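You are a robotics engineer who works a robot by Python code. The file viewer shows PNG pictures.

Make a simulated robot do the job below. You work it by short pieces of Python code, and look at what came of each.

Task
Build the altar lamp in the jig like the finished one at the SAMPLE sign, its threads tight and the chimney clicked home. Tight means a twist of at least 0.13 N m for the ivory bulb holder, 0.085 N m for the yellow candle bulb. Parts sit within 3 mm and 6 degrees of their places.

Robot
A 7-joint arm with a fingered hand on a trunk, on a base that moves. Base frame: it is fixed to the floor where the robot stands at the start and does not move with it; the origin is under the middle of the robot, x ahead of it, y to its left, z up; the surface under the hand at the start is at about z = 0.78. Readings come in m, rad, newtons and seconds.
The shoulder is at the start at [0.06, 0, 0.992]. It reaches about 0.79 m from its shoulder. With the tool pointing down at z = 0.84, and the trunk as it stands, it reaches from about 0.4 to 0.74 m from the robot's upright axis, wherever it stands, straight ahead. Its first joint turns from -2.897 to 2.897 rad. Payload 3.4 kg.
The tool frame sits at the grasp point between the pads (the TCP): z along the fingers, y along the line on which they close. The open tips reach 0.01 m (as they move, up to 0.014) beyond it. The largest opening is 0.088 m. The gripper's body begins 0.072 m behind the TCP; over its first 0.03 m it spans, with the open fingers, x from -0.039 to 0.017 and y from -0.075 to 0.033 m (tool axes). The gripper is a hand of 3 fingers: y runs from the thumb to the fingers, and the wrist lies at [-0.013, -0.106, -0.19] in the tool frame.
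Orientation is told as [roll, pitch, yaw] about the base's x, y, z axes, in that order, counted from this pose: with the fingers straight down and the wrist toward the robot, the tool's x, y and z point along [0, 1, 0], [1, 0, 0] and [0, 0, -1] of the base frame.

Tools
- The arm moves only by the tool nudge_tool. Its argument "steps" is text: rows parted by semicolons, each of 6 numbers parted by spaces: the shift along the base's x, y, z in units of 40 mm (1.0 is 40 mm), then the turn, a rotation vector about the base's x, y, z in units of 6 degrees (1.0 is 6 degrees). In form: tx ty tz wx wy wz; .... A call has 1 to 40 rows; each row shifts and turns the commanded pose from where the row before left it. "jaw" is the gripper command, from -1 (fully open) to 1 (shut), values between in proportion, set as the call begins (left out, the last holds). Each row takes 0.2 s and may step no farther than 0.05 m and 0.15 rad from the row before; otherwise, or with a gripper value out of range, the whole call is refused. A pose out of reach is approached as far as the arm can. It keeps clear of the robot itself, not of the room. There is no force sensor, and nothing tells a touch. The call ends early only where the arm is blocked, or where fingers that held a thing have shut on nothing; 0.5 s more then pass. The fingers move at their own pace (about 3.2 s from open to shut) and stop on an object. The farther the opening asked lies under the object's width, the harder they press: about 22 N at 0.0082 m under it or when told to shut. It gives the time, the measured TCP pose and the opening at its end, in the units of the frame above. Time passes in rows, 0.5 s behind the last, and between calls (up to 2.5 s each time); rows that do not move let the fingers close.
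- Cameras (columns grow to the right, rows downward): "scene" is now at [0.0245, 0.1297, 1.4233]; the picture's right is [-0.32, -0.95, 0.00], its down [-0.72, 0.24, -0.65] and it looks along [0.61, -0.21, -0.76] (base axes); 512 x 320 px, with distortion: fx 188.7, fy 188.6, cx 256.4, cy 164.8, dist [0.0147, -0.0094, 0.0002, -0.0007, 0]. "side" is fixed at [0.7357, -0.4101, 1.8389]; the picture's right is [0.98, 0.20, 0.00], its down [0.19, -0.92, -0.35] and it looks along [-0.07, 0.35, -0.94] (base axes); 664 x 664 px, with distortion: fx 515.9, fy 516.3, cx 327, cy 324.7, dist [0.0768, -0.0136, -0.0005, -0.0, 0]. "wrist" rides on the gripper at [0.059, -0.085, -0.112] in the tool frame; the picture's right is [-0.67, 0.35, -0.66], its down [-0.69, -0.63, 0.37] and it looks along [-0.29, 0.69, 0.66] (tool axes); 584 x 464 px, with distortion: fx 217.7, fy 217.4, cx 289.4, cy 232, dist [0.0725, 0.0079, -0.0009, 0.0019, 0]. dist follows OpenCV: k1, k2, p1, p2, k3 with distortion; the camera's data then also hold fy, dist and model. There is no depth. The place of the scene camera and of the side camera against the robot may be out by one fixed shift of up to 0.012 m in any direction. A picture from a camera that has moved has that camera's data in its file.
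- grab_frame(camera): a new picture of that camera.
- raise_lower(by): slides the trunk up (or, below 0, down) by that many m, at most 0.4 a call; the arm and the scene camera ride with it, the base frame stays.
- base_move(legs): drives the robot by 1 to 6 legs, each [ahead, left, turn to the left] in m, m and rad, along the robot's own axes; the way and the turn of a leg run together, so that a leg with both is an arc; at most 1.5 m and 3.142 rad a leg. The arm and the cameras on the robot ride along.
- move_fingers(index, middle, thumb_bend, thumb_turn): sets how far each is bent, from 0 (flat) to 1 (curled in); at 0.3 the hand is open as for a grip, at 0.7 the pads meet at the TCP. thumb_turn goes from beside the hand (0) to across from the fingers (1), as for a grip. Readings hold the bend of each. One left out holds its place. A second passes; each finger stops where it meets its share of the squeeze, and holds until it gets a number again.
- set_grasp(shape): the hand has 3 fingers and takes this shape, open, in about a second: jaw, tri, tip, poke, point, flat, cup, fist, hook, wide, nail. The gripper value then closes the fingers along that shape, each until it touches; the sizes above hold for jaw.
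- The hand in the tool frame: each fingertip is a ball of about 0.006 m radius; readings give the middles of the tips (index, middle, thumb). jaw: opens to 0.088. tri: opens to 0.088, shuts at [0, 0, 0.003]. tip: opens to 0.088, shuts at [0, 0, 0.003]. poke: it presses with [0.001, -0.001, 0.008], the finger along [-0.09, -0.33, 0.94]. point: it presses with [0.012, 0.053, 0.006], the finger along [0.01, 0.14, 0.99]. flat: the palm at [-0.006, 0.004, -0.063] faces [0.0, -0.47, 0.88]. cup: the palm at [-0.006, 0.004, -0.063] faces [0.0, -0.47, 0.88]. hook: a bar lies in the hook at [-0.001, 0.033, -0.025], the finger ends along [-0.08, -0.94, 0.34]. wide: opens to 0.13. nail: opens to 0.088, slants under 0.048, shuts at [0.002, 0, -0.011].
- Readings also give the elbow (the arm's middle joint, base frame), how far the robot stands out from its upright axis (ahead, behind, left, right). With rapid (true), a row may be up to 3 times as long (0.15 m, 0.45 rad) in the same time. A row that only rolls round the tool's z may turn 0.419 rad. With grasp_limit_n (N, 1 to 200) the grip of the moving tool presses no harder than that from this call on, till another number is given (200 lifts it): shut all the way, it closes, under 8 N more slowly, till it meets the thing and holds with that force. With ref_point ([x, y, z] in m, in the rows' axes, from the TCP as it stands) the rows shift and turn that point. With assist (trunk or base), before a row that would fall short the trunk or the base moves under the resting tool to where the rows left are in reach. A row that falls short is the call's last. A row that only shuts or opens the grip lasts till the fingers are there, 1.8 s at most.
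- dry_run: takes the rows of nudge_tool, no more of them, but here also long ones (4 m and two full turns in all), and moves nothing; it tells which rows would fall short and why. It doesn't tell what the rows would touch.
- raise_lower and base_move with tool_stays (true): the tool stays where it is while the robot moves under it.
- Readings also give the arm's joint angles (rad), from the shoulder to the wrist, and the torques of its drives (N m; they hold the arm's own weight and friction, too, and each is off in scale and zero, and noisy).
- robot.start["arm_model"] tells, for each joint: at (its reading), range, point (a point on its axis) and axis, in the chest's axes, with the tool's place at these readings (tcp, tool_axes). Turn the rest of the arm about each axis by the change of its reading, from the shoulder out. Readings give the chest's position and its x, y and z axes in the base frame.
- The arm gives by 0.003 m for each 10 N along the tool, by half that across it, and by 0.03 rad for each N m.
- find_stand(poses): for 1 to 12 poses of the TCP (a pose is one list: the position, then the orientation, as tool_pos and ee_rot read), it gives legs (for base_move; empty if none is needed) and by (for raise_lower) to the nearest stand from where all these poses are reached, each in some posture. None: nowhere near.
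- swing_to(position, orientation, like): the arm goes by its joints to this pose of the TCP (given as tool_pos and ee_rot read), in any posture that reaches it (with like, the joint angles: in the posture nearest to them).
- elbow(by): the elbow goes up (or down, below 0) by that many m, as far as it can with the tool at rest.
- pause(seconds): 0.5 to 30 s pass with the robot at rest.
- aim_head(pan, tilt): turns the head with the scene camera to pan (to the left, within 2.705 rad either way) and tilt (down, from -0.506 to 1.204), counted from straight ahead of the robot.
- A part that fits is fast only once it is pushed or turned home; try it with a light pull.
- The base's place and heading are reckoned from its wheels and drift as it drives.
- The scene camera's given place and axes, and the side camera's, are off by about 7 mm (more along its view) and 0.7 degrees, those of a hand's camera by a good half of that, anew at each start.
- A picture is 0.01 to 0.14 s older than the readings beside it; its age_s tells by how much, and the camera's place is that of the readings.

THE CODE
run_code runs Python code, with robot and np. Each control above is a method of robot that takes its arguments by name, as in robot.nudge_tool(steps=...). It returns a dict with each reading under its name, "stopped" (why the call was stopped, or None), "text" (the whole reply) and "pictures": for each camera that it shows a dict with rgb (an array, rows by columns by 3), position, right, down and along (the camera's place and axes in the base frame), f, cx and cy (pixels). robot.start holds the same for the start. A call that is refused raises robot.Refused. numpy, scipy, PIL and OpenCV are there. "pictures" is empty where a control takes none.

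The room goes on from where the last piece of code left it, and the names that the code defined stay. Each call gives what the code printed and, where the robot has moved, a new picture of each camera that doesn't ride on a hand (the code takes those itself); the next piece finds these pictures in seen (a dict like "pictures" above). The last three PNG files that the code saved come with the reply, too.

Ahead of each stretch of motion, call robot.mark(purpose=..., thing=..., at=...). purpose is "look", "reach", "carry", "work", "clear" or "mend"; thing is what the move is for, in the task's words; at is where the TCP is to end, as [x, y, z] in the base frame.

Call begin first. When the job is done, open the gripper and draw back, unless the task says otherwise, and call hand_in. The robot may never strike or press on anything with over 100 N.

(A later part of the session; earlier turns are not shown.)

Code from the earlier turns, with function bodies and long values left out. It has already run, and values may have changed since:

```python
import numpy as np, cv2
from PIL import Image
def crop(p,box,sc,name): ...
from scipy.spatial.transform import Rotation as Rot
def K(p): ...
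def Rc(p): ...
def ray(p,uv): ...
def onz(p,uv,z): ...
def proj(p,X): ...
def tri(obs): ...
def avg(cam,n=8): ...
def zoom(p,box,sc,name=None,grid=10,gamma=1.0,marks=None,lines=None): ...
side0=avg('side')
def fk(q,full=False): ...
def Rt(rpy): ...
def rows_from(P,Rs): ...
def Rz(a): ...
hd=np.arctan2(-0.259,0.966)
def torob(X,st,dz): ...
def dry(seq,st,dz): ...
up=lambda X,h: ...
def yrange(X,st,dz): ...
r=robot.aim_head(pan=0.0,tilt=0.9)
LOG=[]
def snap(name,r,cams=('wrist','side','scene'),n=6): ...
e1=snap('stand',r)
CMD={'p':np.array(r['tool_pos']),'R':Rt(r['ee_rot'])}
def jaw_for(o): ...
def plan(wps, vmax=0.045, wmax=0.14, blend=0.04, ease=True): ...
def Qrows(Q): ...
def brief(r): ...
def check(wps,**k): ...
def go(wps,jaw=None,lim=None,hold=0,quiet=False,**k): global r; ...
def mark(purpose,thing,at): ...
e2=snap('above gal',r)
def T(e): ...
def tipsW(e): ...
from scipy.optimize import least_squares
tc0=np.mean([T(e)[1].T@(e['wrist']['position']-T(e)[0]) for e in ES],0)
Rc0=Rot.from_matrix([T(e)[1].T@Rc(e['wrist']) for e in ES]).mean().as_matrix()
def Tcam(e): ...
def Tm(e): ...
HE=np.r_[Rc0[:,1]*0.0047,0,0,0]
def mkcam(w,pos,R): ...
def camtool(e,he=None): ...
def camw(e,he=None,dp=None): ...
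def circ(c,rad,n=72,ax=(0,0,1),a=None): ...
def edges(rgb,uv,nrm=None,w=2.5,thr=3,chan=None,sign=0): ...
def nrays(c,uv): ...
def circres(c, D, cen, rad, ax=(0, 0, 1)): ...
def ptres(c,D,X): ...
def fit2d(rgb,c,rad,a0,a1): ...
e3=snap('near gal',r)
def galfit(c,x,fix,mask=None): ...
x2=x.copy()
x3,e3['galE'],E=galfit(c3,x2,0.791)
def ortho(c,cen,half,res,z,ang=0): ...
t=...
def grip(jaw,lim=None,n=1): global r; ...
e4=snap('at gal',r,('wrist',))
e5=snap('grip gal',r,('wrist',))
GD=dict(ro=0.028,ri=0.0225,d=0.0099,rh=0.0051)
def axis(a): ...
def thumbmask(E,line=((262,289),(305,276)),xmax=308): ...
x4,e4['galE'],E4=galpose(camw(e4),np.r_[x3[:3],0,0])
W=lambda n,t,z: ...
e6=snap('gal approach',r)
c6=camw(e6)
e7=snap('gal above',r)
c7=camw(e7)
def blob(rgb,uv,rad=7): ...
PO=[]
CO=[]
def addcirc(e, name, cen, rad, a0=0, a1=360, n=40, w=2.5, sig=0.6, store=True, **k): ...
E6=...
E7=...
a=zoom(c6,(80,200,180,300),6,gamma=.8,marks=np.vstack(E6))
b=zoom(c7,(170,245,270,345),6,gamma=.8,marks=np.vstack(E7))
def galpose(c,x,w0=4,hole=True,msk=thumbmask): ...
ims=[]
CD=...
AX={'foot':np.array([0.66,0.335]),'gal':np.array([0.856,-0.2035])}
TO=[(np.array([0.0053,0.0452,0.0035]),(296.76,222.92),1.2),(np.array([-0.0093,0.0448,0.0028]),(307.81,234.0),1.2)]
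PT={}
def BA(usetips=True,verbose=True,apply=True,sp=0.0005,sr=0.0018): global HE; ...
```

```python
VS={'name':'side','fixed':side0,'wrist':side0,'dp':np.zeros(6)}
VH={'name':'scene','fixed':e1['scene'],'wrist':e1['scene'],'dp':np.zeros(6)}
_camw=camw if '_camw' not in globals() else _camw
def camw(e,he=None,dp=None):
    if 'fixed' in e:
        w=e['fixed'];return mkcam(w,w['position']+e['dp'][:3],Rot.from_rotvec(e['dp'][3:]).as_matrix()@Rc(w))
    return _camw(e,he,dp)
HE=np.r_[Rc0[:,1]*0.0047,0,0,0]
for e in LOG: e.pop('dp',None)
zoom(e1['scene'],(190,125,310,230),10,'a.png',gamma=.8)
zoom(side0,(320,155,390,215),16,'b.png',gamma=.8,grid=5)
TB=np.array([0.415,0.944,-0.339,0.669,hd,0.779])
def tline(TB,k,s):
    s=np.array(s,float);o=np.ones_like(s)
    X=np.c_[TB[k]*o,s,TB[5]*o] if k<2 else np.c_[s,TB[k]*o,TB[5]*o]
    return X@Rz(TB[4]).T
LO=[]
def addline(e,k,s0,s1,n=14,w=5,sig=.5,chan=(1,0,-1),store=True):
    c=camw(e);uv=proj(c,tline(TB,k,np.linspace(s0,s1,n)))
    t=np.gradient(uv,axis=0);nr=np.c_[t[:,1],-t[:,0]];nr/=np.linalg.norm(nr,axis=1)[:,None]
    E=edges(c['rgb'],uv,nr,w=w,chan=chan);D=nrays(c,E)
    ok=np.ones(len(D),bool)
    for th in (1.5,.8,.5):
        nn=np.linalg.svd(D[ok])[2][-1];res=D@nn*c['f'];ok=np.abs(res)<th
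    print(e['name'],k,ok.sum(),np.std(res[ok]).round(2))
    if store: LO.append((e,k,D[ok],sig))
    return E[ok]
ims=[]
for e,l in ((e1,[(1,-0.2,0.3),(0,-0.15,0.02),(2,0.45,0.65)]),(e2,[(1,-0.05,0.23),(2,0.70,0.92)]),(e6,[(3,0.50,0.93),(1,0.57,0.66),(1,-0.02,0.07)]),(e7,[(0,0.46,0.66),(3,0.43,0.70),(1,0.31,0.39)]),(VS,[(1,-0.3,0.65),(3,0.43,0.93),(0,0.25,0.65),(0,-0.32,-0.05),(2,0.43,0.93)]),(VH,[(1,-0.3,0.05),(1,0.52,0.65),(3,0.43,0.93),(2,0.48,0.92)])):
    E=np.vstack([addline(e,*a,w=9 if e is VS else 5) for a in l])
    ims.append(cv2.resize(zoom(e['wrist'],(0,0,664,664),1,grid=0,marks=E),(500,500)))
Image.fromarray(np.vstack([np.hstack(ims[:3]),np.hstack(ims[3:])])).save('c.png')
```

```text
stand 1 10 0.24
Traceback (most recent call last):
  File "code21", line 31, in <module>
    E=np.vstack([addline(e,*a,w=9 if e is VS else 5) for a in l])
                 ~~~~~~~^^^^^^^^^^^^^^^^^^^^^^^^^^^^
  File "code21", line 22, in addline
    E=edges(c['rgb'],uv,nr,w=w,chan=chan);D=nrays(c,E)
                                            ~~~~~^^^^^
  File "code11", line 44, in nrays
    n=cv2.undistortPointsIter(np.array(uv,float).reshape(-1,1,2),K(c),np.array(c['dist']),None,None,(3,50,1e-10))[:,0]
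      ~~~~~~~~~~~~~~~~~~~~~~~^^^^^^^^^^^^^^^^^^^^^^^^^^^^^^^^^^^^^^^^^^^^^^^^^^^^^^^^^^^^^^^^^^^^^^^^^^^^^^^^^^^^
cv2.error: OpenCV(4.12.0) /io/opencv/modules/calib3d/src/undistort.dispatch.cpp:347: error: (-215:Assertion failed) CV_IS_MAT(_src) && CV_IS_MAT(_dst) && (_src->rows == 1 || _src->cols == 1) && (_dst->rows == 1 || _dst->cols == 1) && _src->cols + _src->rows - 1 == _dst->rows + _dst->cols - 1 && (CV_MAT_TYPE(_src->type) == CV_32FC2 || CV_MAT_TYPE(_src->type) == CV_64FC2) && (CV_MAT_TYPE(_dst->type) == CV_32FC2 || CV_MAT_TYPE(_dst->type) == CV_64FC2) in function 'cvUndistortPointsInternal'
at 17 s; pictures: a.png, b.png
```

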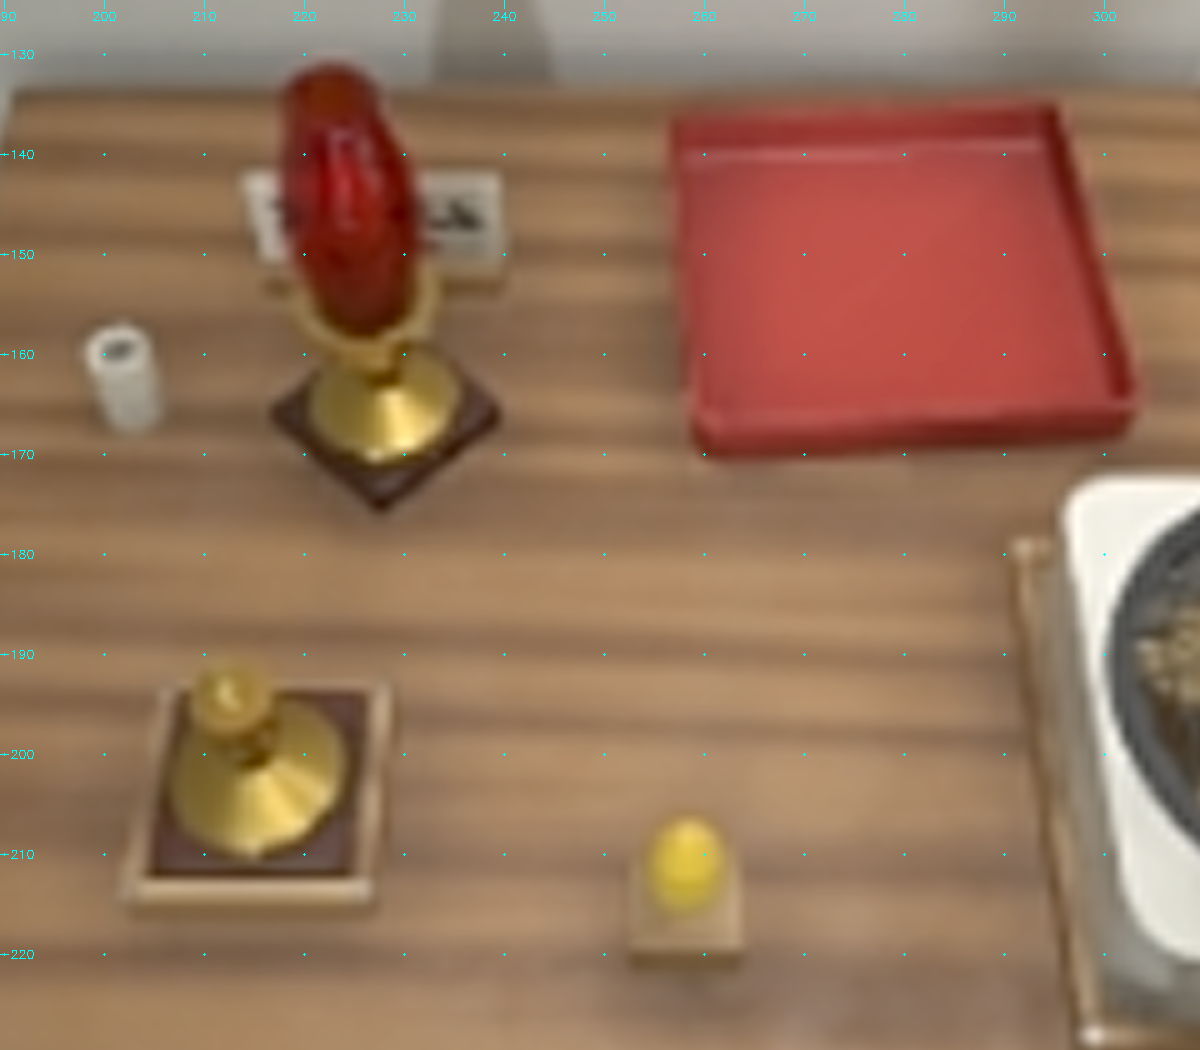

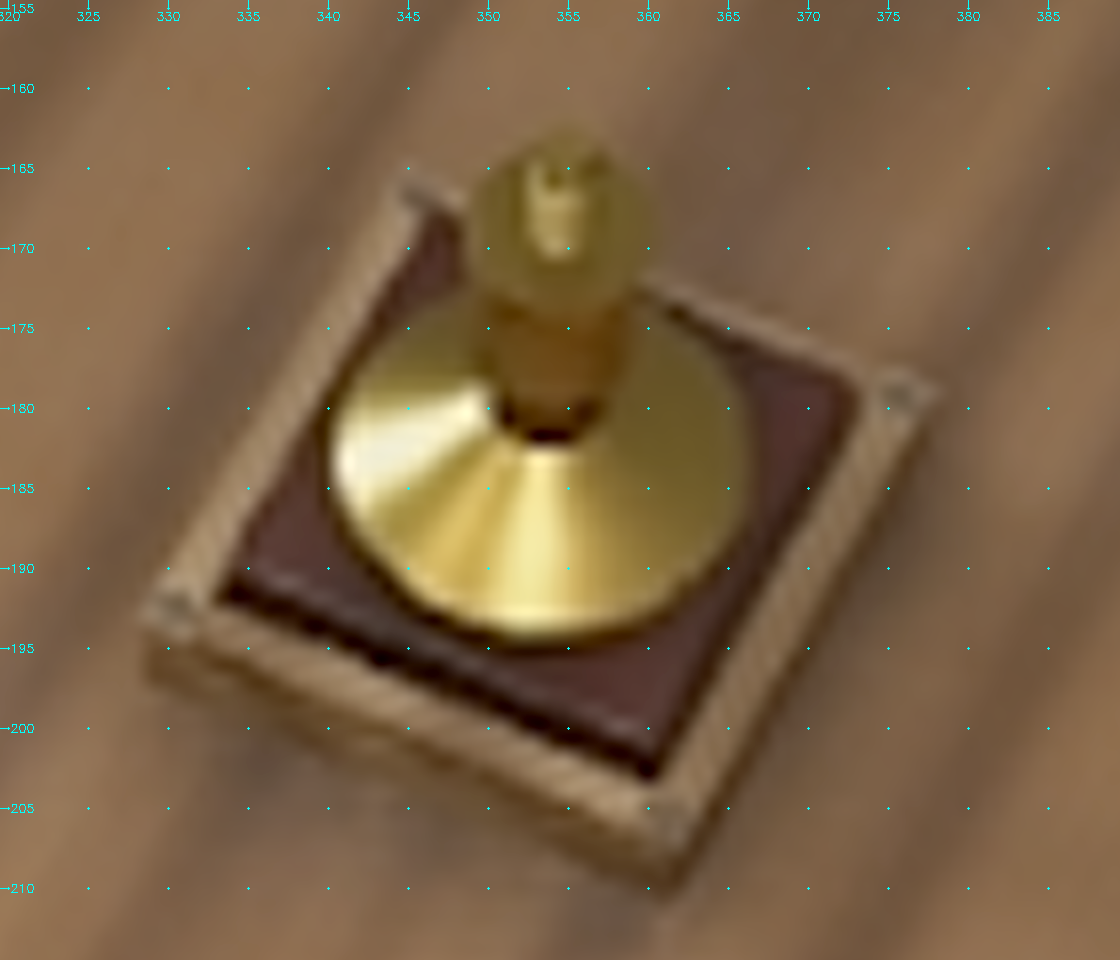

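```python
LO=[]
def addline(e,k,A,B,n=14,w=4,sig=.6,chan=(1,0,-1),store=True):
    c=camw(e);a,b=ray(c,A),ray(c,B)
    uv=proj(c,c['position']+np.array([a*(1-t)+b*t for t in np.linspace(0,1,n)]))
    t=np.gradient(uv,axis=0);nr=np.c_[t[:,1],-t[:,0]];nr/=np.linalg.norm(nr,axis=1)[:,None]
    E=edges(c['rgb'],uv,nr,w=w,chan=chan)
    if len(E)<4: print('none',e['name'],k);return np.zeros((0,2))
    D=nrays(c,E);ok=np.ones(len(D),bool)
    for th in (1.5,.8,.5):
        nn=np.linalg.svd(D[ok])[2][-1];res=D@nn*c['f'];ok=np.abs(res)<th
    print(e['name'],k,ok.sum(),np.std(res[ok]).round(2),[(Rz(-hd)@onz(c,q,0.779))[:2] for q in E[ok][[0,-1]]])
    if store: LO.append((e,k,D[ok],sig))
    return E[ok]
ims=[]
for e,l in ((e1,[(1,(85,4),(132,58)),(1,(215,146),(295,228)),(0,(52,397),(185,458)),(2,(308,320),(268,455))]),(e2,[(1,(3,77),(295,258)),(2,(403,335),(422,458))]),(e3,[(1,(3,55),(280,221)),(2,(445,355),(473,458))]),(e6,[(3,(3,94),(278,128)),(1,(287,133),(304,168)),(1,(398,365),(466,458))]),(e7,[(0,(91,128),(3,298)),(3,(102,124),(295,207)),(1,(392,360),(405,402))]),(VS,[(1,(533,205),(358,615)),(3,(345,121),(530,192)),(0,(335,124),(252,258)),(0,(205,333),(114,480))]),(VH,[(1,(194,133.5),(310,133)),(3,(190,138),(161,236)),(2,(395,137),(445,215))])):
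    E=np.vstack([addline(e,*a) for a in l])
    ims.append(cv2.resize(zoom(e['wrist'],(0,0,664,664),1,grid=0,marks=E),(500,500)))
Image.fromarray(np.vstack([np.hstack(ims[:3]),np.hstack(ims[3:])])).save('c.png')
for i,uv in enumerate([(345.7,167.0),(375.8,179.3),(361.2,205.8),(330.3,192.5)]): PO.append((VS,'s%d'%i,np.array(uv),.4))
cs=camw(VS);ch=camw(VH)
E=[addcirc(VS,'cone',onz(cs,(353.3,183.3),0.795),0.031,-120,120,n=20,chan=(1,1,-1),sign=-1),
addcirc(VS,'collar',onz(cs,(354.4,169),0.853),0.013,-130,130,n=16,chan=(-.5,1,-.5),sign=-1,w=1.3,thr=1),
addcirc(VS,'go',onz(cs,(402.3,423.2),0.791),0.029,n=24,chan=(1,1,-1),sign=-1,w=1.5,store=False)]
PO.append((VS,'galc',fit2d(side0['rgb'],(402.3,423.2),14.5,0,348)[:2],.3))
for e,xx in ((e2,x2),(e3,x3),(e4,x4)): PO.append((e,'galc',proj(camw(e),xx[:3])[0],.5))
PO.append((e1,'galc',np.array([240.5,185.5]),.5));PO.append((VH,'galc',np.array([321.9,140.1]),.5))
PO+= [(VS,'htop',np.array([442.9,183.3]),.5),(VH,'htop',np.array([201.4,159.6]),.3),(e6,'htop',np.array([248.5,158.0]),.4)]
E2=[addcirc(VH,'cone',onz(ch,(215.3,201.7),0.795),0.031,-100,150,n=16,chan=(1,1,-1),sign=-1,w=1.5),
addcirc(VH,'collar',onz(ch,(212.8,194.4),0.853),0.013,-100,120,n=10,chan=(1,1,-1),sign=-1,w=1.2)]
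a=zoom(cs,(325,155,385,215),10,marks=np.vstack(E));b=zoom(ch,(195,183,235,223),15,marks=np.vstack(E2))
Image.fromarray(np.hstack([a,b])).save('a.png')
def BA(usetips=True,verbose=True,apply=True,sp=0.0005,sr=0.0018):
    global HE,TB
    views=[];[views.append(o[0]) for o in PO+CO+LO if not any(o[0] is v for v in views)]
    vi={id(v):i for i,v in enumerate(views)}
    pn=sorted({o[1] for o in PO});pn=[n for n in pn if sum(o[1]==n for o in PO)>1]
    cn=sorted({o[1] for o in CO});an=sorted({CD[n][0] for n in cn})
    P0=[tri([(camw(o[0]),o[2]) for o in PO if o[1]==n])[0] for n in pn]
    x0=np.r_[HE,np.ravel([v.get('dp',np.zeros(6)) for v in views]),np.ravel(P0),np.ravel([AX[a] for a in an]),np.ravel([CD[n][1:] for n in cn]),TB]
    i1=6+6*len(views);i2=i1+3*len(pn);i3=i2+2*len(an)
    fx=['fixed' in v for v in views]
    TM=[(v['fixed']['position'],Rc(v['fixed'])) if 'fixed' in v else Tm(v) for v in views]
    SG=np.array([[0.012]*3+[0.012]*3 if q else [sp]*3+[sr]*3 for q in fx])
    POr=[(vi[id(o[0])],pn.index(o[1]),nrays(o[0]['wrist'],[o[2]])[0],o[3]) for o in PO if o[1] in pn]
    TOr=[(X,nrays(e2['wrist'],[uv])[0],sg) for X,uv,sg in TO] if usetips else []
    def f(x):
        he=x[:6];dp=x[6:i1].reshape(-1,6);P=x[i1:i2].reshape(-1,3);A=x[i2:i3].reshape(-1,2);Cc=x[i3:-6].reshape(-1,2);tb=x[-6:]
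        Rh=Rot.from_rotvec(he[3:]).as_matrix()@Rc0;th=tc0+he[:3];dR=Rot.from_rotvec(dp[:,3:]).as_matrix()
        cams=[mkcam({'f':views[i]['wrist']['f']},TM[i][0]+dp[i,:3],dR[i]@TM[i][1]) if fx[i] else mkcam({'f':217.6},TM[i][0]+dp[i,:3]+dR[i]@TM[i][1]@th,dR[i]@TM[i][1]@Rh) for i in range(len(views))]
        res=[he[:3]/0.004,he[3:]/0.006,(dp/SG).ravel()]
        for i,j,D,sg in POr: res.append(ptres(cams[i],D,P[j])/sg)
        for e,n,D,sg in CO:
            k=cn.index(n);res.append(circres(cams[vi[id(e)]],D,np.r_[A[an.index(CD[n][0])],Cc[k,0]],Cc[k,1])/sg)
        un=np.array([np.cos(tb[4]),np.sin(tb[4]),0]);ut=np.array([-un[1],un[0],0])
        for e,k,D,sg in LO:
            c=cams[vi[id(e)]];a=(un if k<2 else ut)*tb[k]+[0,0,tb[5]];n=np.cross(a-c['position'],ut if k<2 else un);n/=np.linalg.norm(n)
            res.append(D@(np.array([c['right'],c['down'],c['along']])@n)*c['f']/sg)
        ct=mkcam({'f':217.6},th,Rh)
        for X,D,sg in TOr: res.append(ptres(ct,D,X)/sg)
        ss=[pn.index(n) for n in ('s0','s1','s2','s3') if n in pn]
        res.append((P[ss,2]-P[ss,2].mean())/1e-4)
        return np.concatenate(res)
    s=least_squares(f,x0,x_scale=1e-3,max_nfev=8)
    s=least_squares(f,s.x,x_scale=1e-3,loss='soft_l1',f_scale=2,max_nfev=20,ftol=1e-5);x=s.x
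    sd=np.sqrt(np.diag(np.linalg.pinv(s.jac.T@s.jac)))
    print('HE mm/mrad',x[:6]*1e3,'sd',sd[:6]*1e3,'cost',s.cost,len(s.fun));print('table',x[-6:],sd[-6:])
    if verbose:
        for i,v in enumerate(views): print('  ',v['name'],np.round(x[6+6*i:12+6*i]*1e3,1))
        for j,n in enumerate(pn): print('  ',n,x[i1+3*j:i1+3*j+3])
    for j,n in enumerate(an): print('  ',n,x[i2+2*j:i2+2*j+2],sd[i2+2*j:i2+2*j+2])
    for j,n in enumerate(cn): print('  ',n,x[i3+2*j:i3+2*j+2],sd[i3+2*j:i3+2*j+2])
    if apply:
        HE=x[:6].copy();TB=x[-6:].copy()
        for i,v in enumerate(views): v['dp']=x[6+6*i:12+6*i].copy()
        for j,n in enumerate(pn): PT[n]=x[i1+3*j:i1+3*j+3].copy()
        for j,n in enumerate(an): AX[n]=x[i2+2*j:i2+2*j+2].copy()
        for j,n in enumerate(cn): CD[n]=(CD[n][0],*x[i3+2*j:i3+2*j+2])
import time;t=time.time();BA();print(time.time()-t, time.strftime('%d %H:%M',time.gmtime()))
```

```text
stand 1 12 0.08 [array([0.9424, 0.4813]), array([0.9432, 0.3954])]
stand 1 13 0.14 [array([0.9432, 0.1195]), array([ 0.9481, -0.1837])]
stand 0 14 0.03 [array([ 0.4197, -0.0074]), array([ 0.4198, -0.1988])]
stand 2 14 0.08 [array([ 0.7154, -0.3386]), array([ 0.464 , -0.3386])]
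above gal 1 14 0.12 [array([0.9429, 0.2382]), array([ 0.9444, -0.0543])]
above gal 2 14 0.07 [array([ 0.9335, -0.3376]), array([ 0.779 , -0.3368])]
near gal 1 14 0.13 [array([0.9414, 0.1945]), array([0.9422, 0.013 ])]
near gal 2 12 0.06 [array([ 0.8819, -0.3344]), array([ 0.7934, -0.335 ])]
gal approach 3 14 0.12 [array([0.5324, 0.6664]), array([0.9183, 0.6672])]
gal approach 1 14 0.14 [array([0.9394, 0.6529]), array([0.9412, 0.5616])]
gal approach 1 3 0.26 [array([0.8776, 0.0939]), array([ 0.9473, -0.1585])]
gal above 0 14 0.07 [array([0.4202, 0.6596]), array([0.4205, 0.4921])]
gal above 3 14 0.14 [array([0.4271, 0.6715]), array([0.7053, 0.6735])]
gal above 1 14 0.1 [array([0.9464, 0.4071]), array([0.9464, 0.3438])]
side 1 14 0.13 [array([0.9375, 0.6405]), array([ 0.9351, -0.3168])]
side 3 14 0.13 [array([0.4314, 0.672 ]), array([0.921 , 0.6702])]
side 0 14 0.08 [array([0.4093, 0.6489]), array([0.4097, 0.2219])]
side 0 14 0.08 [array([0.4093, 0.0165]), array([ 0.4097, -0.3203])]
scene 1 12 0.31 [array([0.9301, 0.6537]), array([0.9343, 0.0751])]
scene 3 14 0.07 [array([0.8994, 0.6686]), array([0.4317, 0.6674])]
scene 2 14 0.07 [array([ 0.9018, -0.3267]), array([ 0.5048, -0.3321])]
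Traceback (most recent call last):
  File "code22", line 19, in <module>
    Image.fromarray(np.vstack([np.hstack(ims[:3]),np.hstack(ims[3:])])).save('c.png')
                    ~~~~~~~~~^^^^^^^^^^^^^^^^^^^^^^^^^^^^^^^^^^^^^^^^^
ValueError: all the input array dimensions except for the concatenation axis must match exactly, but along dimension 1, the array at index 0 has size 1500 and the array at index 1 has size 2000
at 17 s; pictures: none, as the robot has not moved
```

```python
LO=[o for o in LO if len(o[2])>5]
for i,uv in enumerate([(345.7,167.0),(375.8,179.3),(361.2,205.8),(330.3,192.5)]): PO.append((VS,'s%d'%i,np.array(uv),.4))
cs=camw(VS);ch=camw(VH)
E=[addcirc(VS,'cone',onz(cs,(353.3,183.3),0.795),0.031,-120,120,n=20,chan=(1,1,-1),sign=-1),
addcirc(VS,'collar',onz(cs,(354.4,169),0.853),0.013,-130,130,n=16,chan=(-.5,1,-.5),sign=-1,w=1.3,thr=1)]
PO.append((VS,'galc',fit2d(side0['rgb'],(402.3,423.2),14.5,0,348)[:2],.3))
for e,xx in ((e2,x2),(e3,x3),(e4,x4)): PO.append((e,'galc',proj(camw(e),xx[:3])[0],.5))
PO.append((e1,'galc',np.array([240.5,185.5]),.5));PO.append((VH,'galc',np.array([321.9,140.1]),.5))
PO+= [(VS,'htop',np.array([442.9,183.3]),.5),(VH,'htop',np.array([201.4,159.6]),.3),(e6,'htop',np.array([248.5,158.0]),.4)]
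E2=[addcirc(VH,'cone',onz(ch,(215.3,201.7),0.795),0.031,-100,150,n=16,chan=(1,1,-1),sign=-1,w=1.5),
addcirc(VH,'collar',onz(ch,(212.8,194.4),0.853),0.013,-100,120,n=10,chan=(1,1,-1),sign=-1,w=1.2)]
a=zoom(cs,(325,155,385,215),10,marks=np.vstack(E));b=zoom(ch,(195,183,235,223),15,marks=np.vstack(E2))
Image.fromarray(np.hstack([a,b])).save('a.png')
def BA(usetips=True,verbose=True,apply=True,sp=0.0005,sr=0.0018):
    global HE,TB
    views=[];[views.append(o[0]) for o in PO+CO+LO if not any(o[0] is v for v in views)]
    vi={id(v):i for i,v in enumerate(views)}
    pn=sorted({o[1] for o in PO});pn=[n for n in pn if sum(o[1]==n for o in PO)>1]
    cn=sorted({o[1] for o in CO});an=sorted({CD[n][0] for n in cn})
    P0=[tri([(camw(o[0]),o[2]) for o in PO if o[1]==n])[0] for n in pn]
    x0=np.r_[HE,np.ravel([v.get('dp',np.zeros(6)) for v in views]),np.ravel(P0),np.ravel([AX[a] for a in an]),np.ravel([CD[n][1:] for n in cn]),TB]
    i1=6+6*len(views);i2=i1+3*len(pn);i3=i2+2*len(an)
    fx=['fixed' in v for v in views]
    TM=[(v['fixed']['position'],Rc(v['fixed'])) if 'fixed' in v else Tm(v) for v in views]
    SG=np.array([[0.012]*3+[0.012]*3 if q else [sp]*3+[sr]*3 for q in fx])
    POr=[(vi[id(o[0])],pn.index(o[1]),nrays(o[0]['wrist'],[o[2]])[0],o[3]) for o in PO if o[1] in pn]
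    TOr=[(X,nrays(e2['wrist'],[uv])[0],sg) for X,uv,sg in TO] if usetips else []
    def f(x):
        he=x[:6];dp=x[6:i1].reshape(-1,6);P=x[i1:i2].reshape(-1,3);A=x[i2:i3].reshape(-1,2);Cc=x[i3:-6].reshape(-1,2);tb=x[-6:]
        Rh=Rot.from_rotvec(he[3:]).as_matrix()@Rc0;th=tc0+he[:3];dR=Rot.from_rotvec(dp[:,3:]).as_matrix()
        cams=[mkcam({'f':views[i]['wrist']['f']},TM[i][0]+dp[i,:3],dR[i]@TM[i][1]) if fx[i] else mkcam({'f':217.6},TM[i][0]+dp[i,:3]+dR[i]@TM[i][1]@th,dR[i]@TM[i][1]@Rh) for i in range(len(views))]
        res=[he[:3]/0.004,he[3:]/0.006,(dp/SG).ravel()]
        for i,j,D,sg in POr: res.append(ptres(cams[i],D,P[j])/sg)
        for e,n,D,sg in CO:
            k=cn.index(n);res.append(circres(cams[vi[id(e)]],D,np.r_[A[an.index(CD[n][0])],Cc[k,0]],Cc[k,1])/sg)
        un=np.array([np.cos(tb[4]),np.sin(tb[4]),0]);ut=np.array([-un[1],un[0],0])
        for e,k,D,sg in LO:
            c=cams[vi[id(e)]];a=(un if k<2 else ut)*tb[k]+[0,0,tb[5]];n=np.cross(a-c['position'],ut if k<2 else un);n/=np.linalg.norm(n)
            res.append(D@(np.array([c['right'],c['down'],c['along']])@n)*c['f']/sg)
        ct=mkcam({'f':217.6},th,Rh)
        for X,D,sg in TOr: res.append(ptres(ct,D,X)/sg)
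        ss=[pn.index(n) for n in ('s0','s1','s2','s3') if n in pn]
        res.append((P[ss,2]-P[ss,2].mean())/1e-4)
        return np.concatenate(res)
    s=least_squares(f,x0,x_scale=1e-3,max_nfev=8)
    s=least_squares(f,s.x,x_scale=1e-3,loss='soft_l1',f_scale=2,max_nfev=20,ftol=1e-5);x=s.x
    sd=np.sqrt(np.diag(np.linalg.pinv(s.jac.T@s.jac)))
    print('HE mm/mrad',x[:6]*1e3,'sd',sd[:6]*1e3,'cost',s.cost,len(s.fun));print('table',x[-6:],sd[-6:])
    if verbose:
        for i,v in enumerate(views): print('  ',v['name'],np.round(x[6+6*i:12+6*i]*1e3,1))
        for j,n in enumerate(pn): print('  ',n,x[i1+3*j:i1+3*j+3])
    for j,n in enumerate(an): print('  ',n,x[i2+2*j:i2+2*j+2],sd[i2+2*j:i2+2*j+2])
    for j,n in enumerate(cn): print('  ',n,x[i3+2*j:i3+2*j+2],sd[i3+2*j:i3+2*j+2])
    if apply:
        HE=x[:6].copy();TB=x[-6:].copy()
        for i,v in enumerate(views): v['dp']=x[6+6*i:12+6*i].copy()
        for j,n in enumerate(pn): PT[n]=x[i1+3*j:i1+3*j+3].copy()
        for j,n in enumerate(an): AX[n]=x[i2+2*j:i2+2*j+2].copy()
        for j,n in enumerate(cn): CD[n]=(CD[n][0],*x[i3+2*j:i3+2*j+2])
import time; t=time.time(); BA(); print(time.time()-t)
```

```text
side cone [0.6468 0.3441 0.795 ] 0.0309 20 0.11
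side collar [0.6471 0.3401 0.853 ] 0.0136 15 0.21
scene cone [0.6561 0.3343 0.795 ] 0.0309 16 0.16
scene collar [0.6551 0.3333 0.853 ] 0.0146 10 0.2
HE mm/mrad [-1.2202 -8.1392 -3.1599  0.7327  4.1729  3.1858] sd [0.7224 1.0307 1.216  1.6773 1.4273 2.3638] cost 38.25014116716366 1014
table [ 0.4136  0.942  -0.3364  0.6732 -0.2637  0.7799] [0.001  0.0012 0.0017 0.0014 0.0017 0.0015]
   gal approach [ 0.2  0.2  0.3  0.8 -1.4 -0.2]
   gal above [-0.2 -0.2 -0.2  0.3  1.1 -0.2]
   side [ 6.9  4.7  6.1 -5.2  1.3  0.4]
   above gal [ 0.1 -0.2  0.   0.   0.1 -0.1]
   near gal [ 0.5  0.1  0.2 -0.3 -0.1 -0.1]
   at gal [-0.6  0.1 -0.2 -0.2  0.1  0. ]
   stand [-0.   0.  -0.2 -0.3  1.2  0.6]
   scene [-4.2  6.1  4.3 -3.7 -7.1 -6. ]
   galc [ 0.8537 -0.2003  0.7933]
   htop [0.8585 0.3656 0.8194]
   s0 [0.6244 0.3854 0.7967]
   s1 [0.703  0.364  0.7967]
   s2 [0.682  0.2853 0.7967]
   s3 [0.6033 0.3064 0.7967]
   foot [0.653  0.3352] [0.0012 0.0007]
   gal [ 0.8535 -0.1999] [0.0009 0.0012]
   collar [0.8608 0.014 ] [0.0015 0.0001]
   cone [0.8092 0.0307] [0.0016 0.0001]
   gh [0.7838 0.0052] [0.0017 0.0001]
   gi [0.7939 0.0228] [0.0017 0.0002]
   go [0.7939 0.0284] [0.0017 0.0002]
   stud [0.8775 0.0038] [0.0016 0.0002]
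1.719343900680542
at 17 s; pictures: a.png
```

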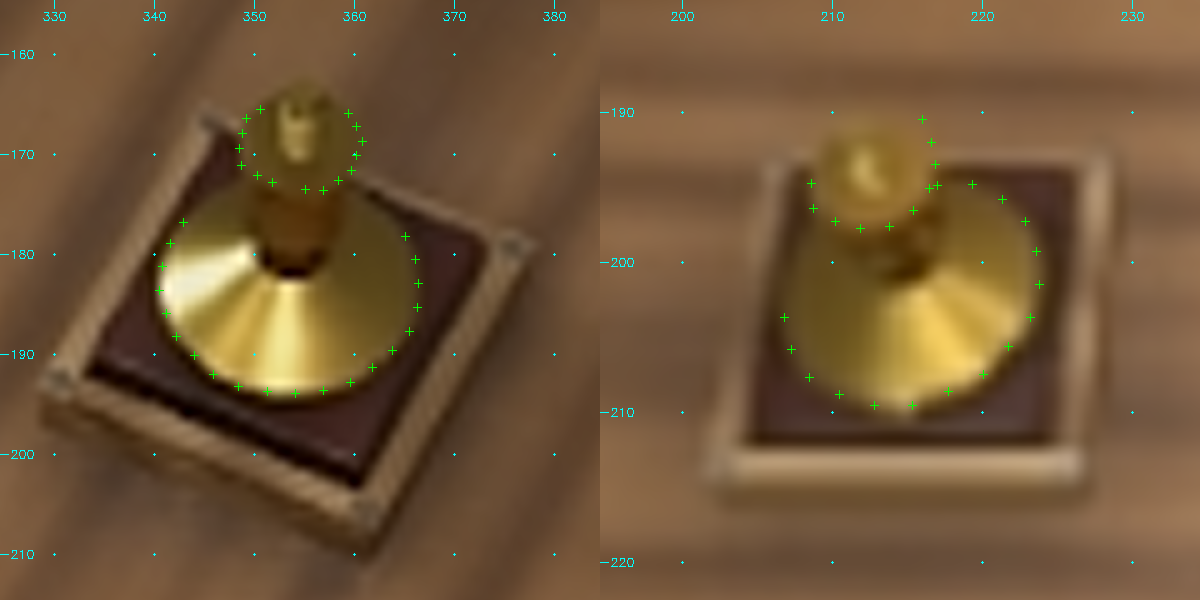

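```python
GD=dict(ro=CD['go'][2],ri=CD['gi'][2],d=CD['go'][1]-CD['gh'][1],rh=CD['gh'][2])
def arc(c,cen,rad,a0,a1,n,ax=(0,0,1),**k):
    v=c['position']-cen;b=np.arctan2(v[1],v[0])
    uv=proj(c,circ(cen,rad,ax=ax,a=b+np.radians(np.linspace(a0,a1,n))))
    t=np.gradient(uv,axis=0);nr=np.c_[t[:,1],-t[:,0]];nr/=np.linalg.norm(nr,axis=1)[:,None]
    if np.mean(np.sum(nr*(uv-proj(c,cen)[0]),1))<0: nr=-nr
    E=edges(c['rgb'],uv,nr,**k);return E if len(E) else np.zeros((0,2))
def galpose(c,x,w0=2,msk=thumbmask):
    for it in range(4):
        w=[w0,1.5,1.2,1.2][it];ax=axis(x[3:5])
        Ei=msk(np.vstack([arc(c,x[:3],GD['ri'],150,270,20,ax,w=w,chan=(-.3,.3,1),sign=1,thr=1.5),arc(c,x[:3],GD['ri'],-70,30,16,ax,w=w,chan=(0,0,1),sign=1,thr=1)]))
        Eo=msk(arc(c,x[:3],GD['ro'],-125,20,26,ax,w=w,chan=(1,-1.2,0),sign=1,thr=1.5))
        h=x[:3]-ax*GD['d']
        Eh=np.vstack([arc(c,h,GD['rh'],-70,70,10,ax,w=w,chan=(0,.3,1),sign=-1),arc(c,h,GD['rh'],120,240,10,ax,w=w,chan=(0,1,0),sign=1,thr=1)])
        Di,Do,Dh=[nrays(c,E) for E in (Ei,Eo,Eh)]
        def f(x):
            ax=axis(x[3:5]);return np.r_[circres(c,Do,x[:3],GD['ro'],ax),circres(c,Di,x[:3],GD['ri'],ax),circres(c,Dh,x[:3]-ax*GD['d'],GD['rh'],ax)]
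        s=least_squares(f,x,loss='cauchy',f_scale=[1,.5,.3,.3][it],x_scale=[1e-3]*3+[.02]*2);x=s.x
    print('gal',x,np.median(np.abs(s.fun)))
    return x,np.vstack([Ei,Eo,Eh])
ims=[]
for e,t0 in ((e5,0),(e6,-0.06),(e7,-0.08)):
    p,R=Tm(e);a0=R@np.array([t0,0.02,-1])
    xg,E=galpose(camw(e),np.r_[p+R@[-0.0015+t0*.01,-0.002,-0.0048],a0[:2]/a0[2]],w0=2.5)
    print('in tool',R.T@(xg[:3]-p),R.T@axis(xg[3:]),'hole bottom',xg[:3]-0.014*axis(xg[3:]));e['xg']=xg
    ims.append(zoom(e['wrist'],(245,220,320,300),6,gamma=.7,marks=E))
Image.fromarray(np.hstack(ims)).save('b.png')
ims=[]
for e in (e6,e7):
    cs=dict(camw(VS));cs['rgb']=e['side']['rgb'];xg=e['xg'];u,v=proj(cs,xg[:3])[0].astype(int)
    ims.append(np.vstack([zoom(cs,(u-25,v-22,u+25,v+22),10,gamma=.7),zoom(cs,(u-25,v-22,u+25,v+22),10,gamma=.7,lines=[proj(cs,circ(xg[:3],GD['ro'],ax=axis(xg[3:]))),proj(cs,circ(xg[:3]-GD['d']*axis(xg[3:]),GD['rh'],ax=axis(xg[3:])))])]))
Image.fromarray(np.hstack(ims)).save('a.png')
```

```text
gal [ 0.8562 -0.2021  0.7948  0.0098 -0.0135] 0.08930479244017983
in tool [-0.0007 -0.0015 -0.0045] [-0.0102  0.0109 -0.9999] hole bottom [ 0.8561 -0.202   0.7808]
gal [ 0.6702  0.2529  0.9414  0.0207 -0.021 ] 0.22795994929680252
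in tool [-0.0009 -0.0029 -0.0064] [-0.0259  0.0138 -0.9996] hole bottom [0.6699 0.2532 0.9274]
gal [ 0.6585  0.3322  0.9241  0.0394 -0.0145] 0.2853772344121041
in tool [-0.0018 -0.0023 -0.0049] [-0.0377  0.0199 -0.9991] hole bottom [0.6579 0.3324 0.9101]
at 17 s; pictures: b.png, a.png
```

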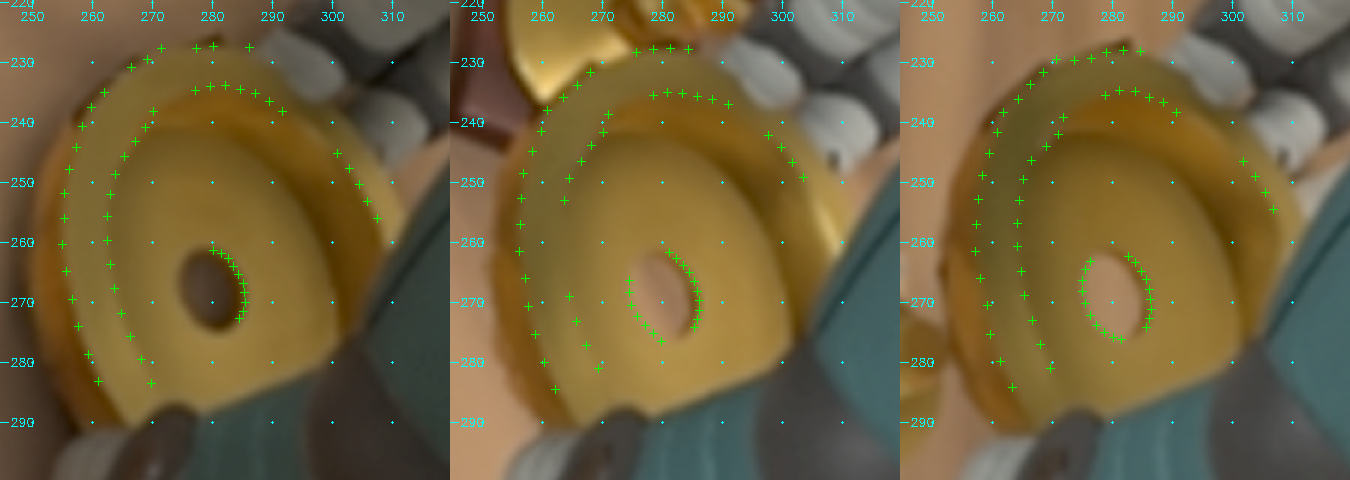

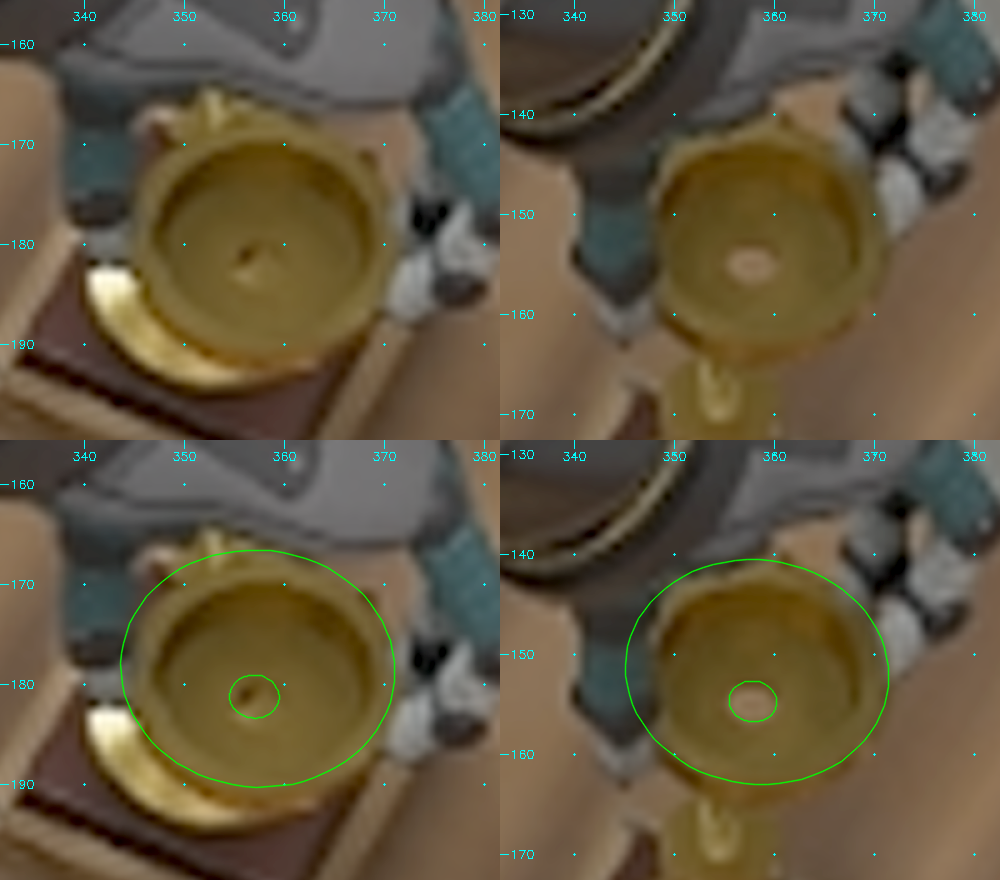

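```python
def locate(e,screws=('s0','s1','s2','s3'),cone=(-110,110),store=True,show=None):
    # camera pose from jig screws and the foot's cone, with the readings as prior
    e.pop('dp',None);c=camw(e);obs=[]
    for n in screws:
        uv=proj(c,PT[n])[0]
        if not(8<uv[0]<575 and 8<uv[1]<455): continue
        try:
            b=blob(c['rgb'],uv,5);b=blob(c['rgb'],b,6 if np.linalg.norm(PT[n]-c['position'])<0.22 else 4)
        except Exception: continue
        px=c['rgb'][int(round(b[1])),int(round(b[0]))].astype(float)
        if np.linalg.norm(b-uv)<3 and px[2]>0.7*px[0]: obs.append((n,b));print(n,np.round(b-uv,1),end='; ')
    cen=np.r_[AX['foot'],CD['cone'][1]]
    E=arc(c,cen,CD['cone'][2],*cone,30,w=2.5,chan=(1,1,-1),sign=-1,thr=15);D=nrays(c,E)
    Dp=[nrays(c,[b])[0] for n,b in obs]
    def f(dp):
        c=camw(e,dp=dp)
        return np.concatenate([dp[:3]/0.0008,dp[3:]/0.0018]+[ptres(c,d,PT[n])/.25 for (n,b),d in zip(obs,Dp)]+[circres(c,D,cen,CD['cone'][2])/.6])
    s=least_squares(f,np.zeros(6),x_scale=1e-3,loss='soft_l1');e['dp']=s.x
    ok=np.abs(s.fun[-len(D):])<1
    print('\nlocate dp',np.round(s.x*1e3,2),'cost',round(s.cost,1),'n',ok.sum())
    if store:
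        for n,b in obs: PO.append((e,n,b,.3))
        CO.append((e,'cone',D[ok],.6))
    p,R=Tm(e);return p+s.x[:3],Rot.from_rotvec(s.x[3:]).as_matrix()@R
mark('carry','brass gallery',[0.6537,0.3375,0.870])
go([(CMD['p']+[-0.0049,0.0028,-0.028],0.75)],vmax=0.015)
e8=snap('gal over',r,('wrist','side'))
p,R=locate(e8,('s0','s3'));print(p,T(e8)[0],Tcam(e8)[0])
a0=R@np.array([-0.05,0.02,-1])
xg,E=galpose(camw(e8),np.r_[p+R@[-0.002,-0.0023,-0.005],a0[:2]/a0[2]])
print('in tool',R.T@(xg[:3]-p),R.T@axis(xg[3:]),'hole bottom',xg[:3]-0.014*axis(xg[3:]),p+R@[-0.001,-0.0023,0.009])
c=camw(e8)
zoom(c,(150,210,320,350),7,'a.png',gamma=.8,marks=E,lines=[proj(c,circ(np.r_[AX['foot'],CD[n][1]],CD[n][2])) for n in ('cone','collar','stud')])
```

```text
{'time_s': 17.9, 'stopped': None, 'tool_pos': [0.6525, 0.3358, 0.8896], 'ee_rot': [0.002, 0.0, 0.751], 'opening': 0.0474}
  tips [[0.0049, 0.028, 0.0031], [-0.0091, 0.0281, 0.003], [0.0008, -0.0322, 0.0033]] bend [0.5, 0.5, 0.47, 0.99]
  q [-0.426, 0.096, 0.304, 2.159, 0.51, 0.302, -0.735] tau [0.41, -5.93, 1.0, -4.3, 0.24, -0.42, -0.01] chest [0.2374, 0.1264, 0.9933]
  cmd [0.6526 0.3368 0.89  ] [0.   0.   0.75] err mm [-0.1 -1.  -0.4]
s0 [-0.9 -0.2]; s3 [-1.  -0.1]; 
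locate dp [ 0.73 -0.33 -0.01 -0.03 -0.2  -0.23] cost 1.1 n 30
[0.6532 0.3362 0.8894] [0.6525 0.3358 0.8896] [0.6524 0.3372 0.8891]
gal [ 0.6529  0.3346  0.8936  0.0189 -0.0026] 0.19873940995583694
in tool [-0.001  -0.0013 -0.0043] [-0.0131  0.0131 -0.9998] hole bottom [0.6526 0.3346 0.8796] [0.6522 0.3339 0.8804]
at 18 s; pictures: scene, side, a.png
```

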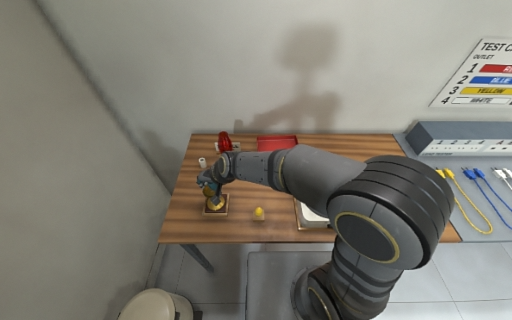

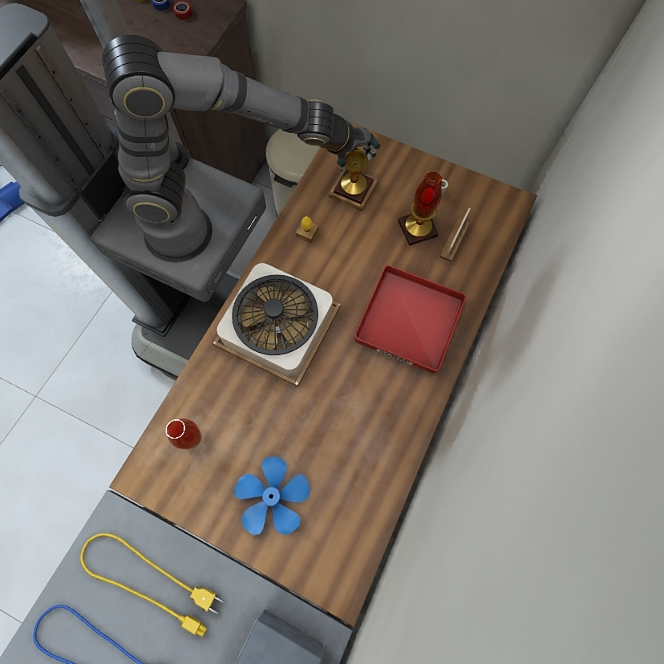

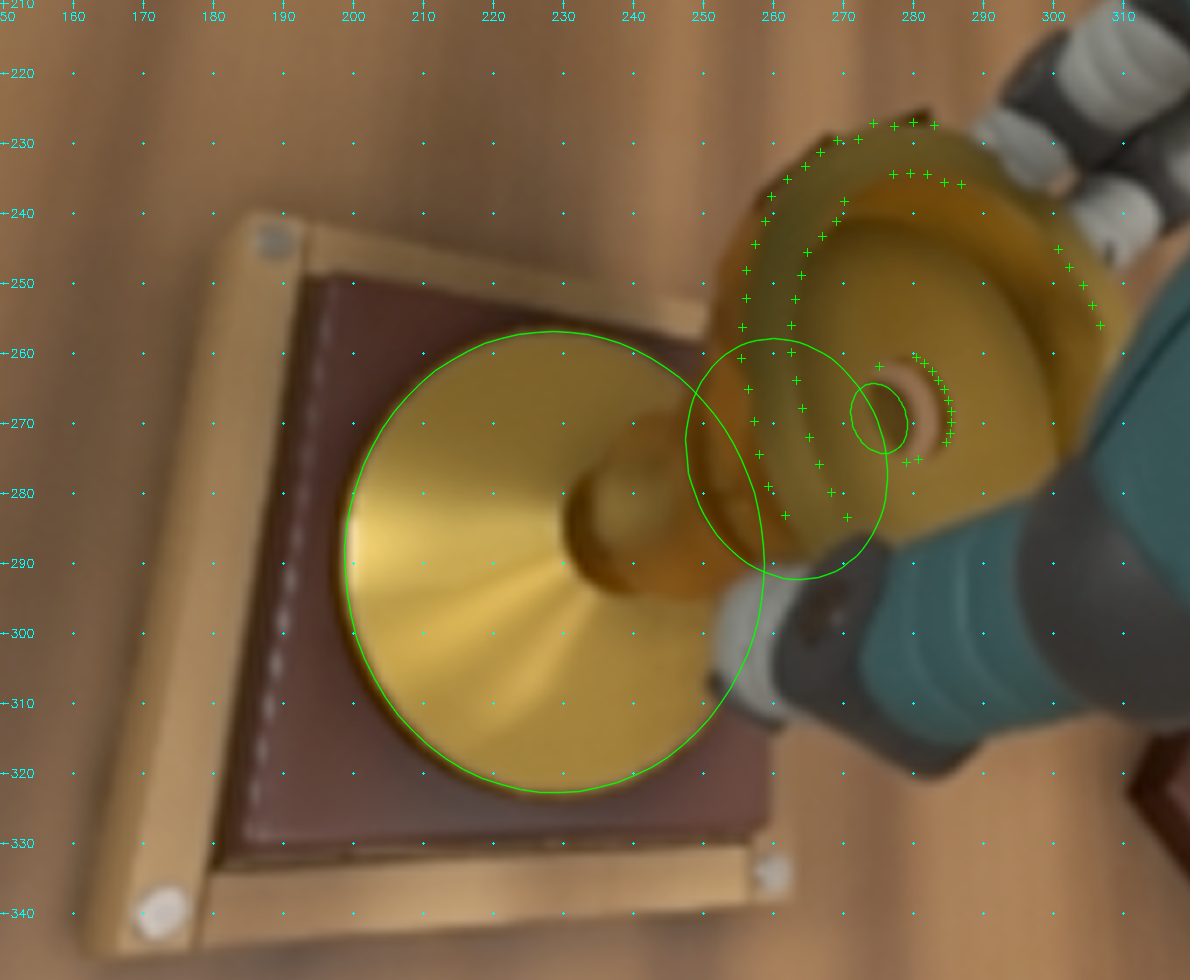

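```python
go([(CMD['p']+[0.0004,0.0007,-0.002],0.75),(CMD['p']+[0.0004,0.0007,-0.008],0.75)],vmax=0.004,blend=0.001)
def galcheck(name):
    e=snap(name,r,('wrist','side'))
    p,R=locate(e,('s0','s2','s3'));print(p,T(e)[0],Tcam(e)[0])
    a0=R@np.array([-0.02,0.015,-1])
    xg,E=galpose(camw(e),np.r_[p+R@[-0.001,-0.0015,-0.0045],a0[:2]/a0[2]])
    print('in tool',R.T@(xg[:3]-p),R.T@axis(xg[3:]),'hole bottom',xg[:3]-0.014*axis(xg[3:]))
    c=camw(e)
    zoom(c,(150,210,320,350),7,'a.png',gamma=.8,marks=E,lines=[proj(c,circ(np.r_[AX['foot'],CD[n][1]],CD[n][2])) for n in ('cone',)])
    return e
e9=galcheck('gal enter')
```

```text
{'time_s': 18.9, 'stopped': None, 'tool_pos': [0.6545, 0.3378, 0.883], 'ee_rot': [-0.001, -0.002, 0.748], 'opening': 0.0469}
  tips [[0.0049, 0.028, 0.0031], [-0.0091, 0.0281, 0.003], [0.0008, -0.0322, 0.0033]] bend [0.5, 0.5, 0.47, 0.99]
  q [-0.422, 0.115, 0.311, 2.164, 0.527, 0.279, -0.754] tau [0.38, -6.19, 0.82, -4.16, 0.23, -0.43, -0.01] chest [0.2374, 0.1264, 0.9933]
  cmd [0.653  0.3375 0.882 ] [0.   0.   0.75] err mm [1.5 0.3 1. ]
s0 [ 0.8 -1.7]; s2 [ 0.2 -1.5]; s3 [ 1.2 -2.5]; 
locate dp [-0.58 -1.32 -0.48 -0.49 -0.01  0.4 ] cost 2.7 n 30
[0.6537 0.337  0.8827] [0.6545 0.3378 0.883 ] [0.654  0.3388 0.8834]
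gal [ 0.6565  0.3367  0.8833  0.013  -0.0462] 0.2591711748377673
in tool [-0.0021  0.0019 -0.0006] [-0.043  -0.0206 -0.9989] hole bottom [0.6563 0.3374 0.8693]
at 19 s; pictures: scene, side, a.png
```

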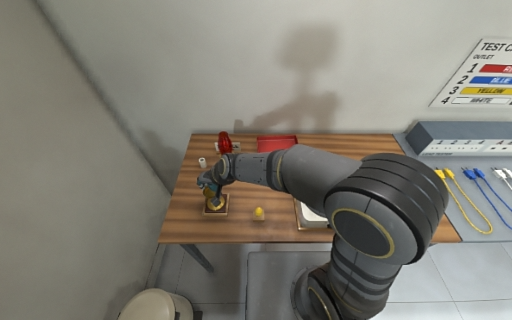

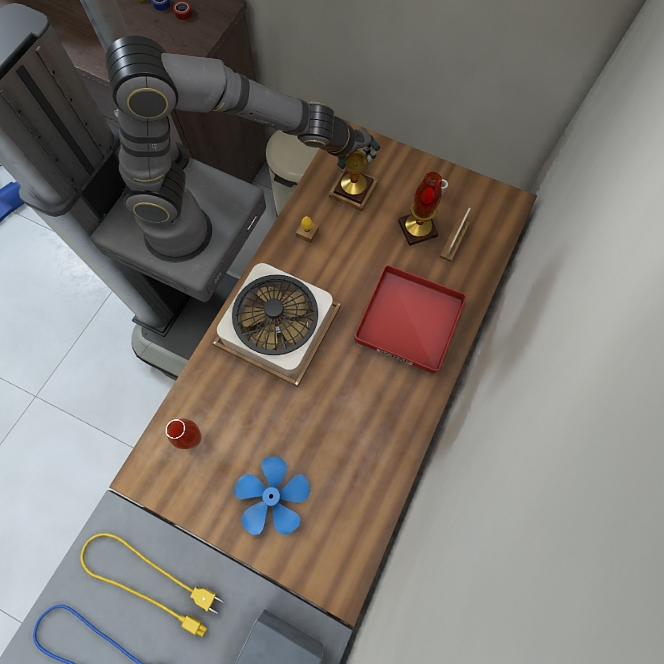

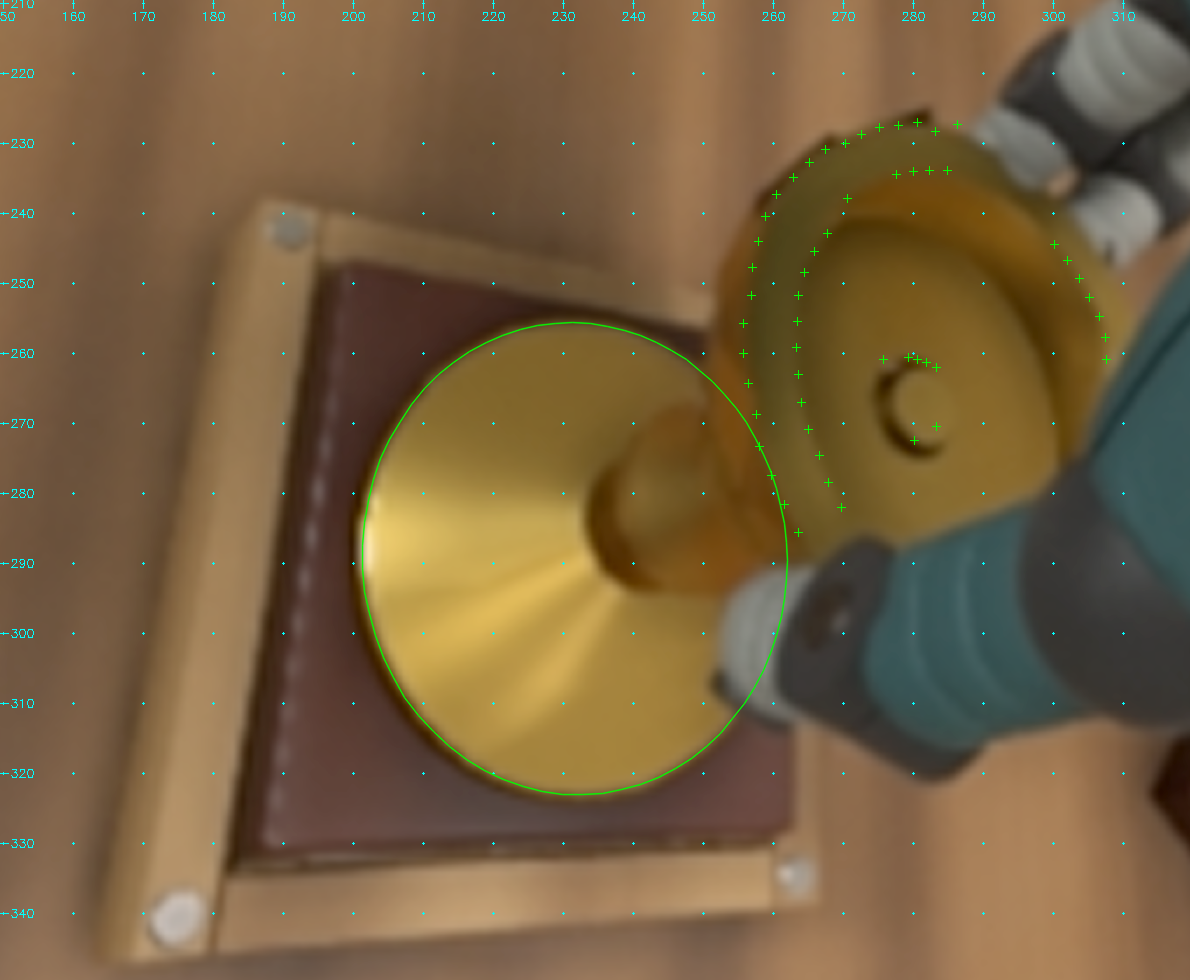

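```python
go([(CMD['p']+[0,0,-0.013],0.75)],vmax=0.006)
e10=galcheck('gal seated')
```

```text
{'time_s': 20.2, 'stopped': None, 'tool_pos': [0.6525, 0.3369, 0.8698], 'ee_rot': [-0.001, -0.002, 0.748], 'opening': 0.0465}
  tips [[0.0049, 0.028, 0.0031], [-0.0091, 0.0281, 0.003], [0.0008, -0.0322, 0.0033]] bend [0.5, 0.5, 0.47, 0.99]
  q [-0.405, 0.15, 0.332, 2.175, 0.569, 0.236, -0.808] tau [0.06, -6.51, 0.98, -4.09, 0.2, -0.32, -0.02] chest [0.2374, 0.1264, 0.9933]
  cmd [0.653  0.3375 0.869 ] [0.   0.   0.75] err mm [-0.5 -0.6  0.8]
s0 [-0.8 -0.5]; s2 [-0.8 -0.1]; s3 [-1.1 -0.4]; 
locate dp [ 0.87 -0.41 -0.01 -0.24 -0.08  0.43] cost 2.0 n 28
[0.6537 0.3372 0.8693] [0.6525 0.3369 0.8698] [0.6532 0.3384 0.8688]
gal [ 0.6548  0.3363  0.8721  0.0146 -0.0166] 0.25124550725888223
in tool [-0.0014  0.0001 -0.0028] [-0.0219  0.0015 -0.9998] hole bottom [0.6546 0.3365 0.8581]
at 20 s; pictures: scene, side, a.png
```

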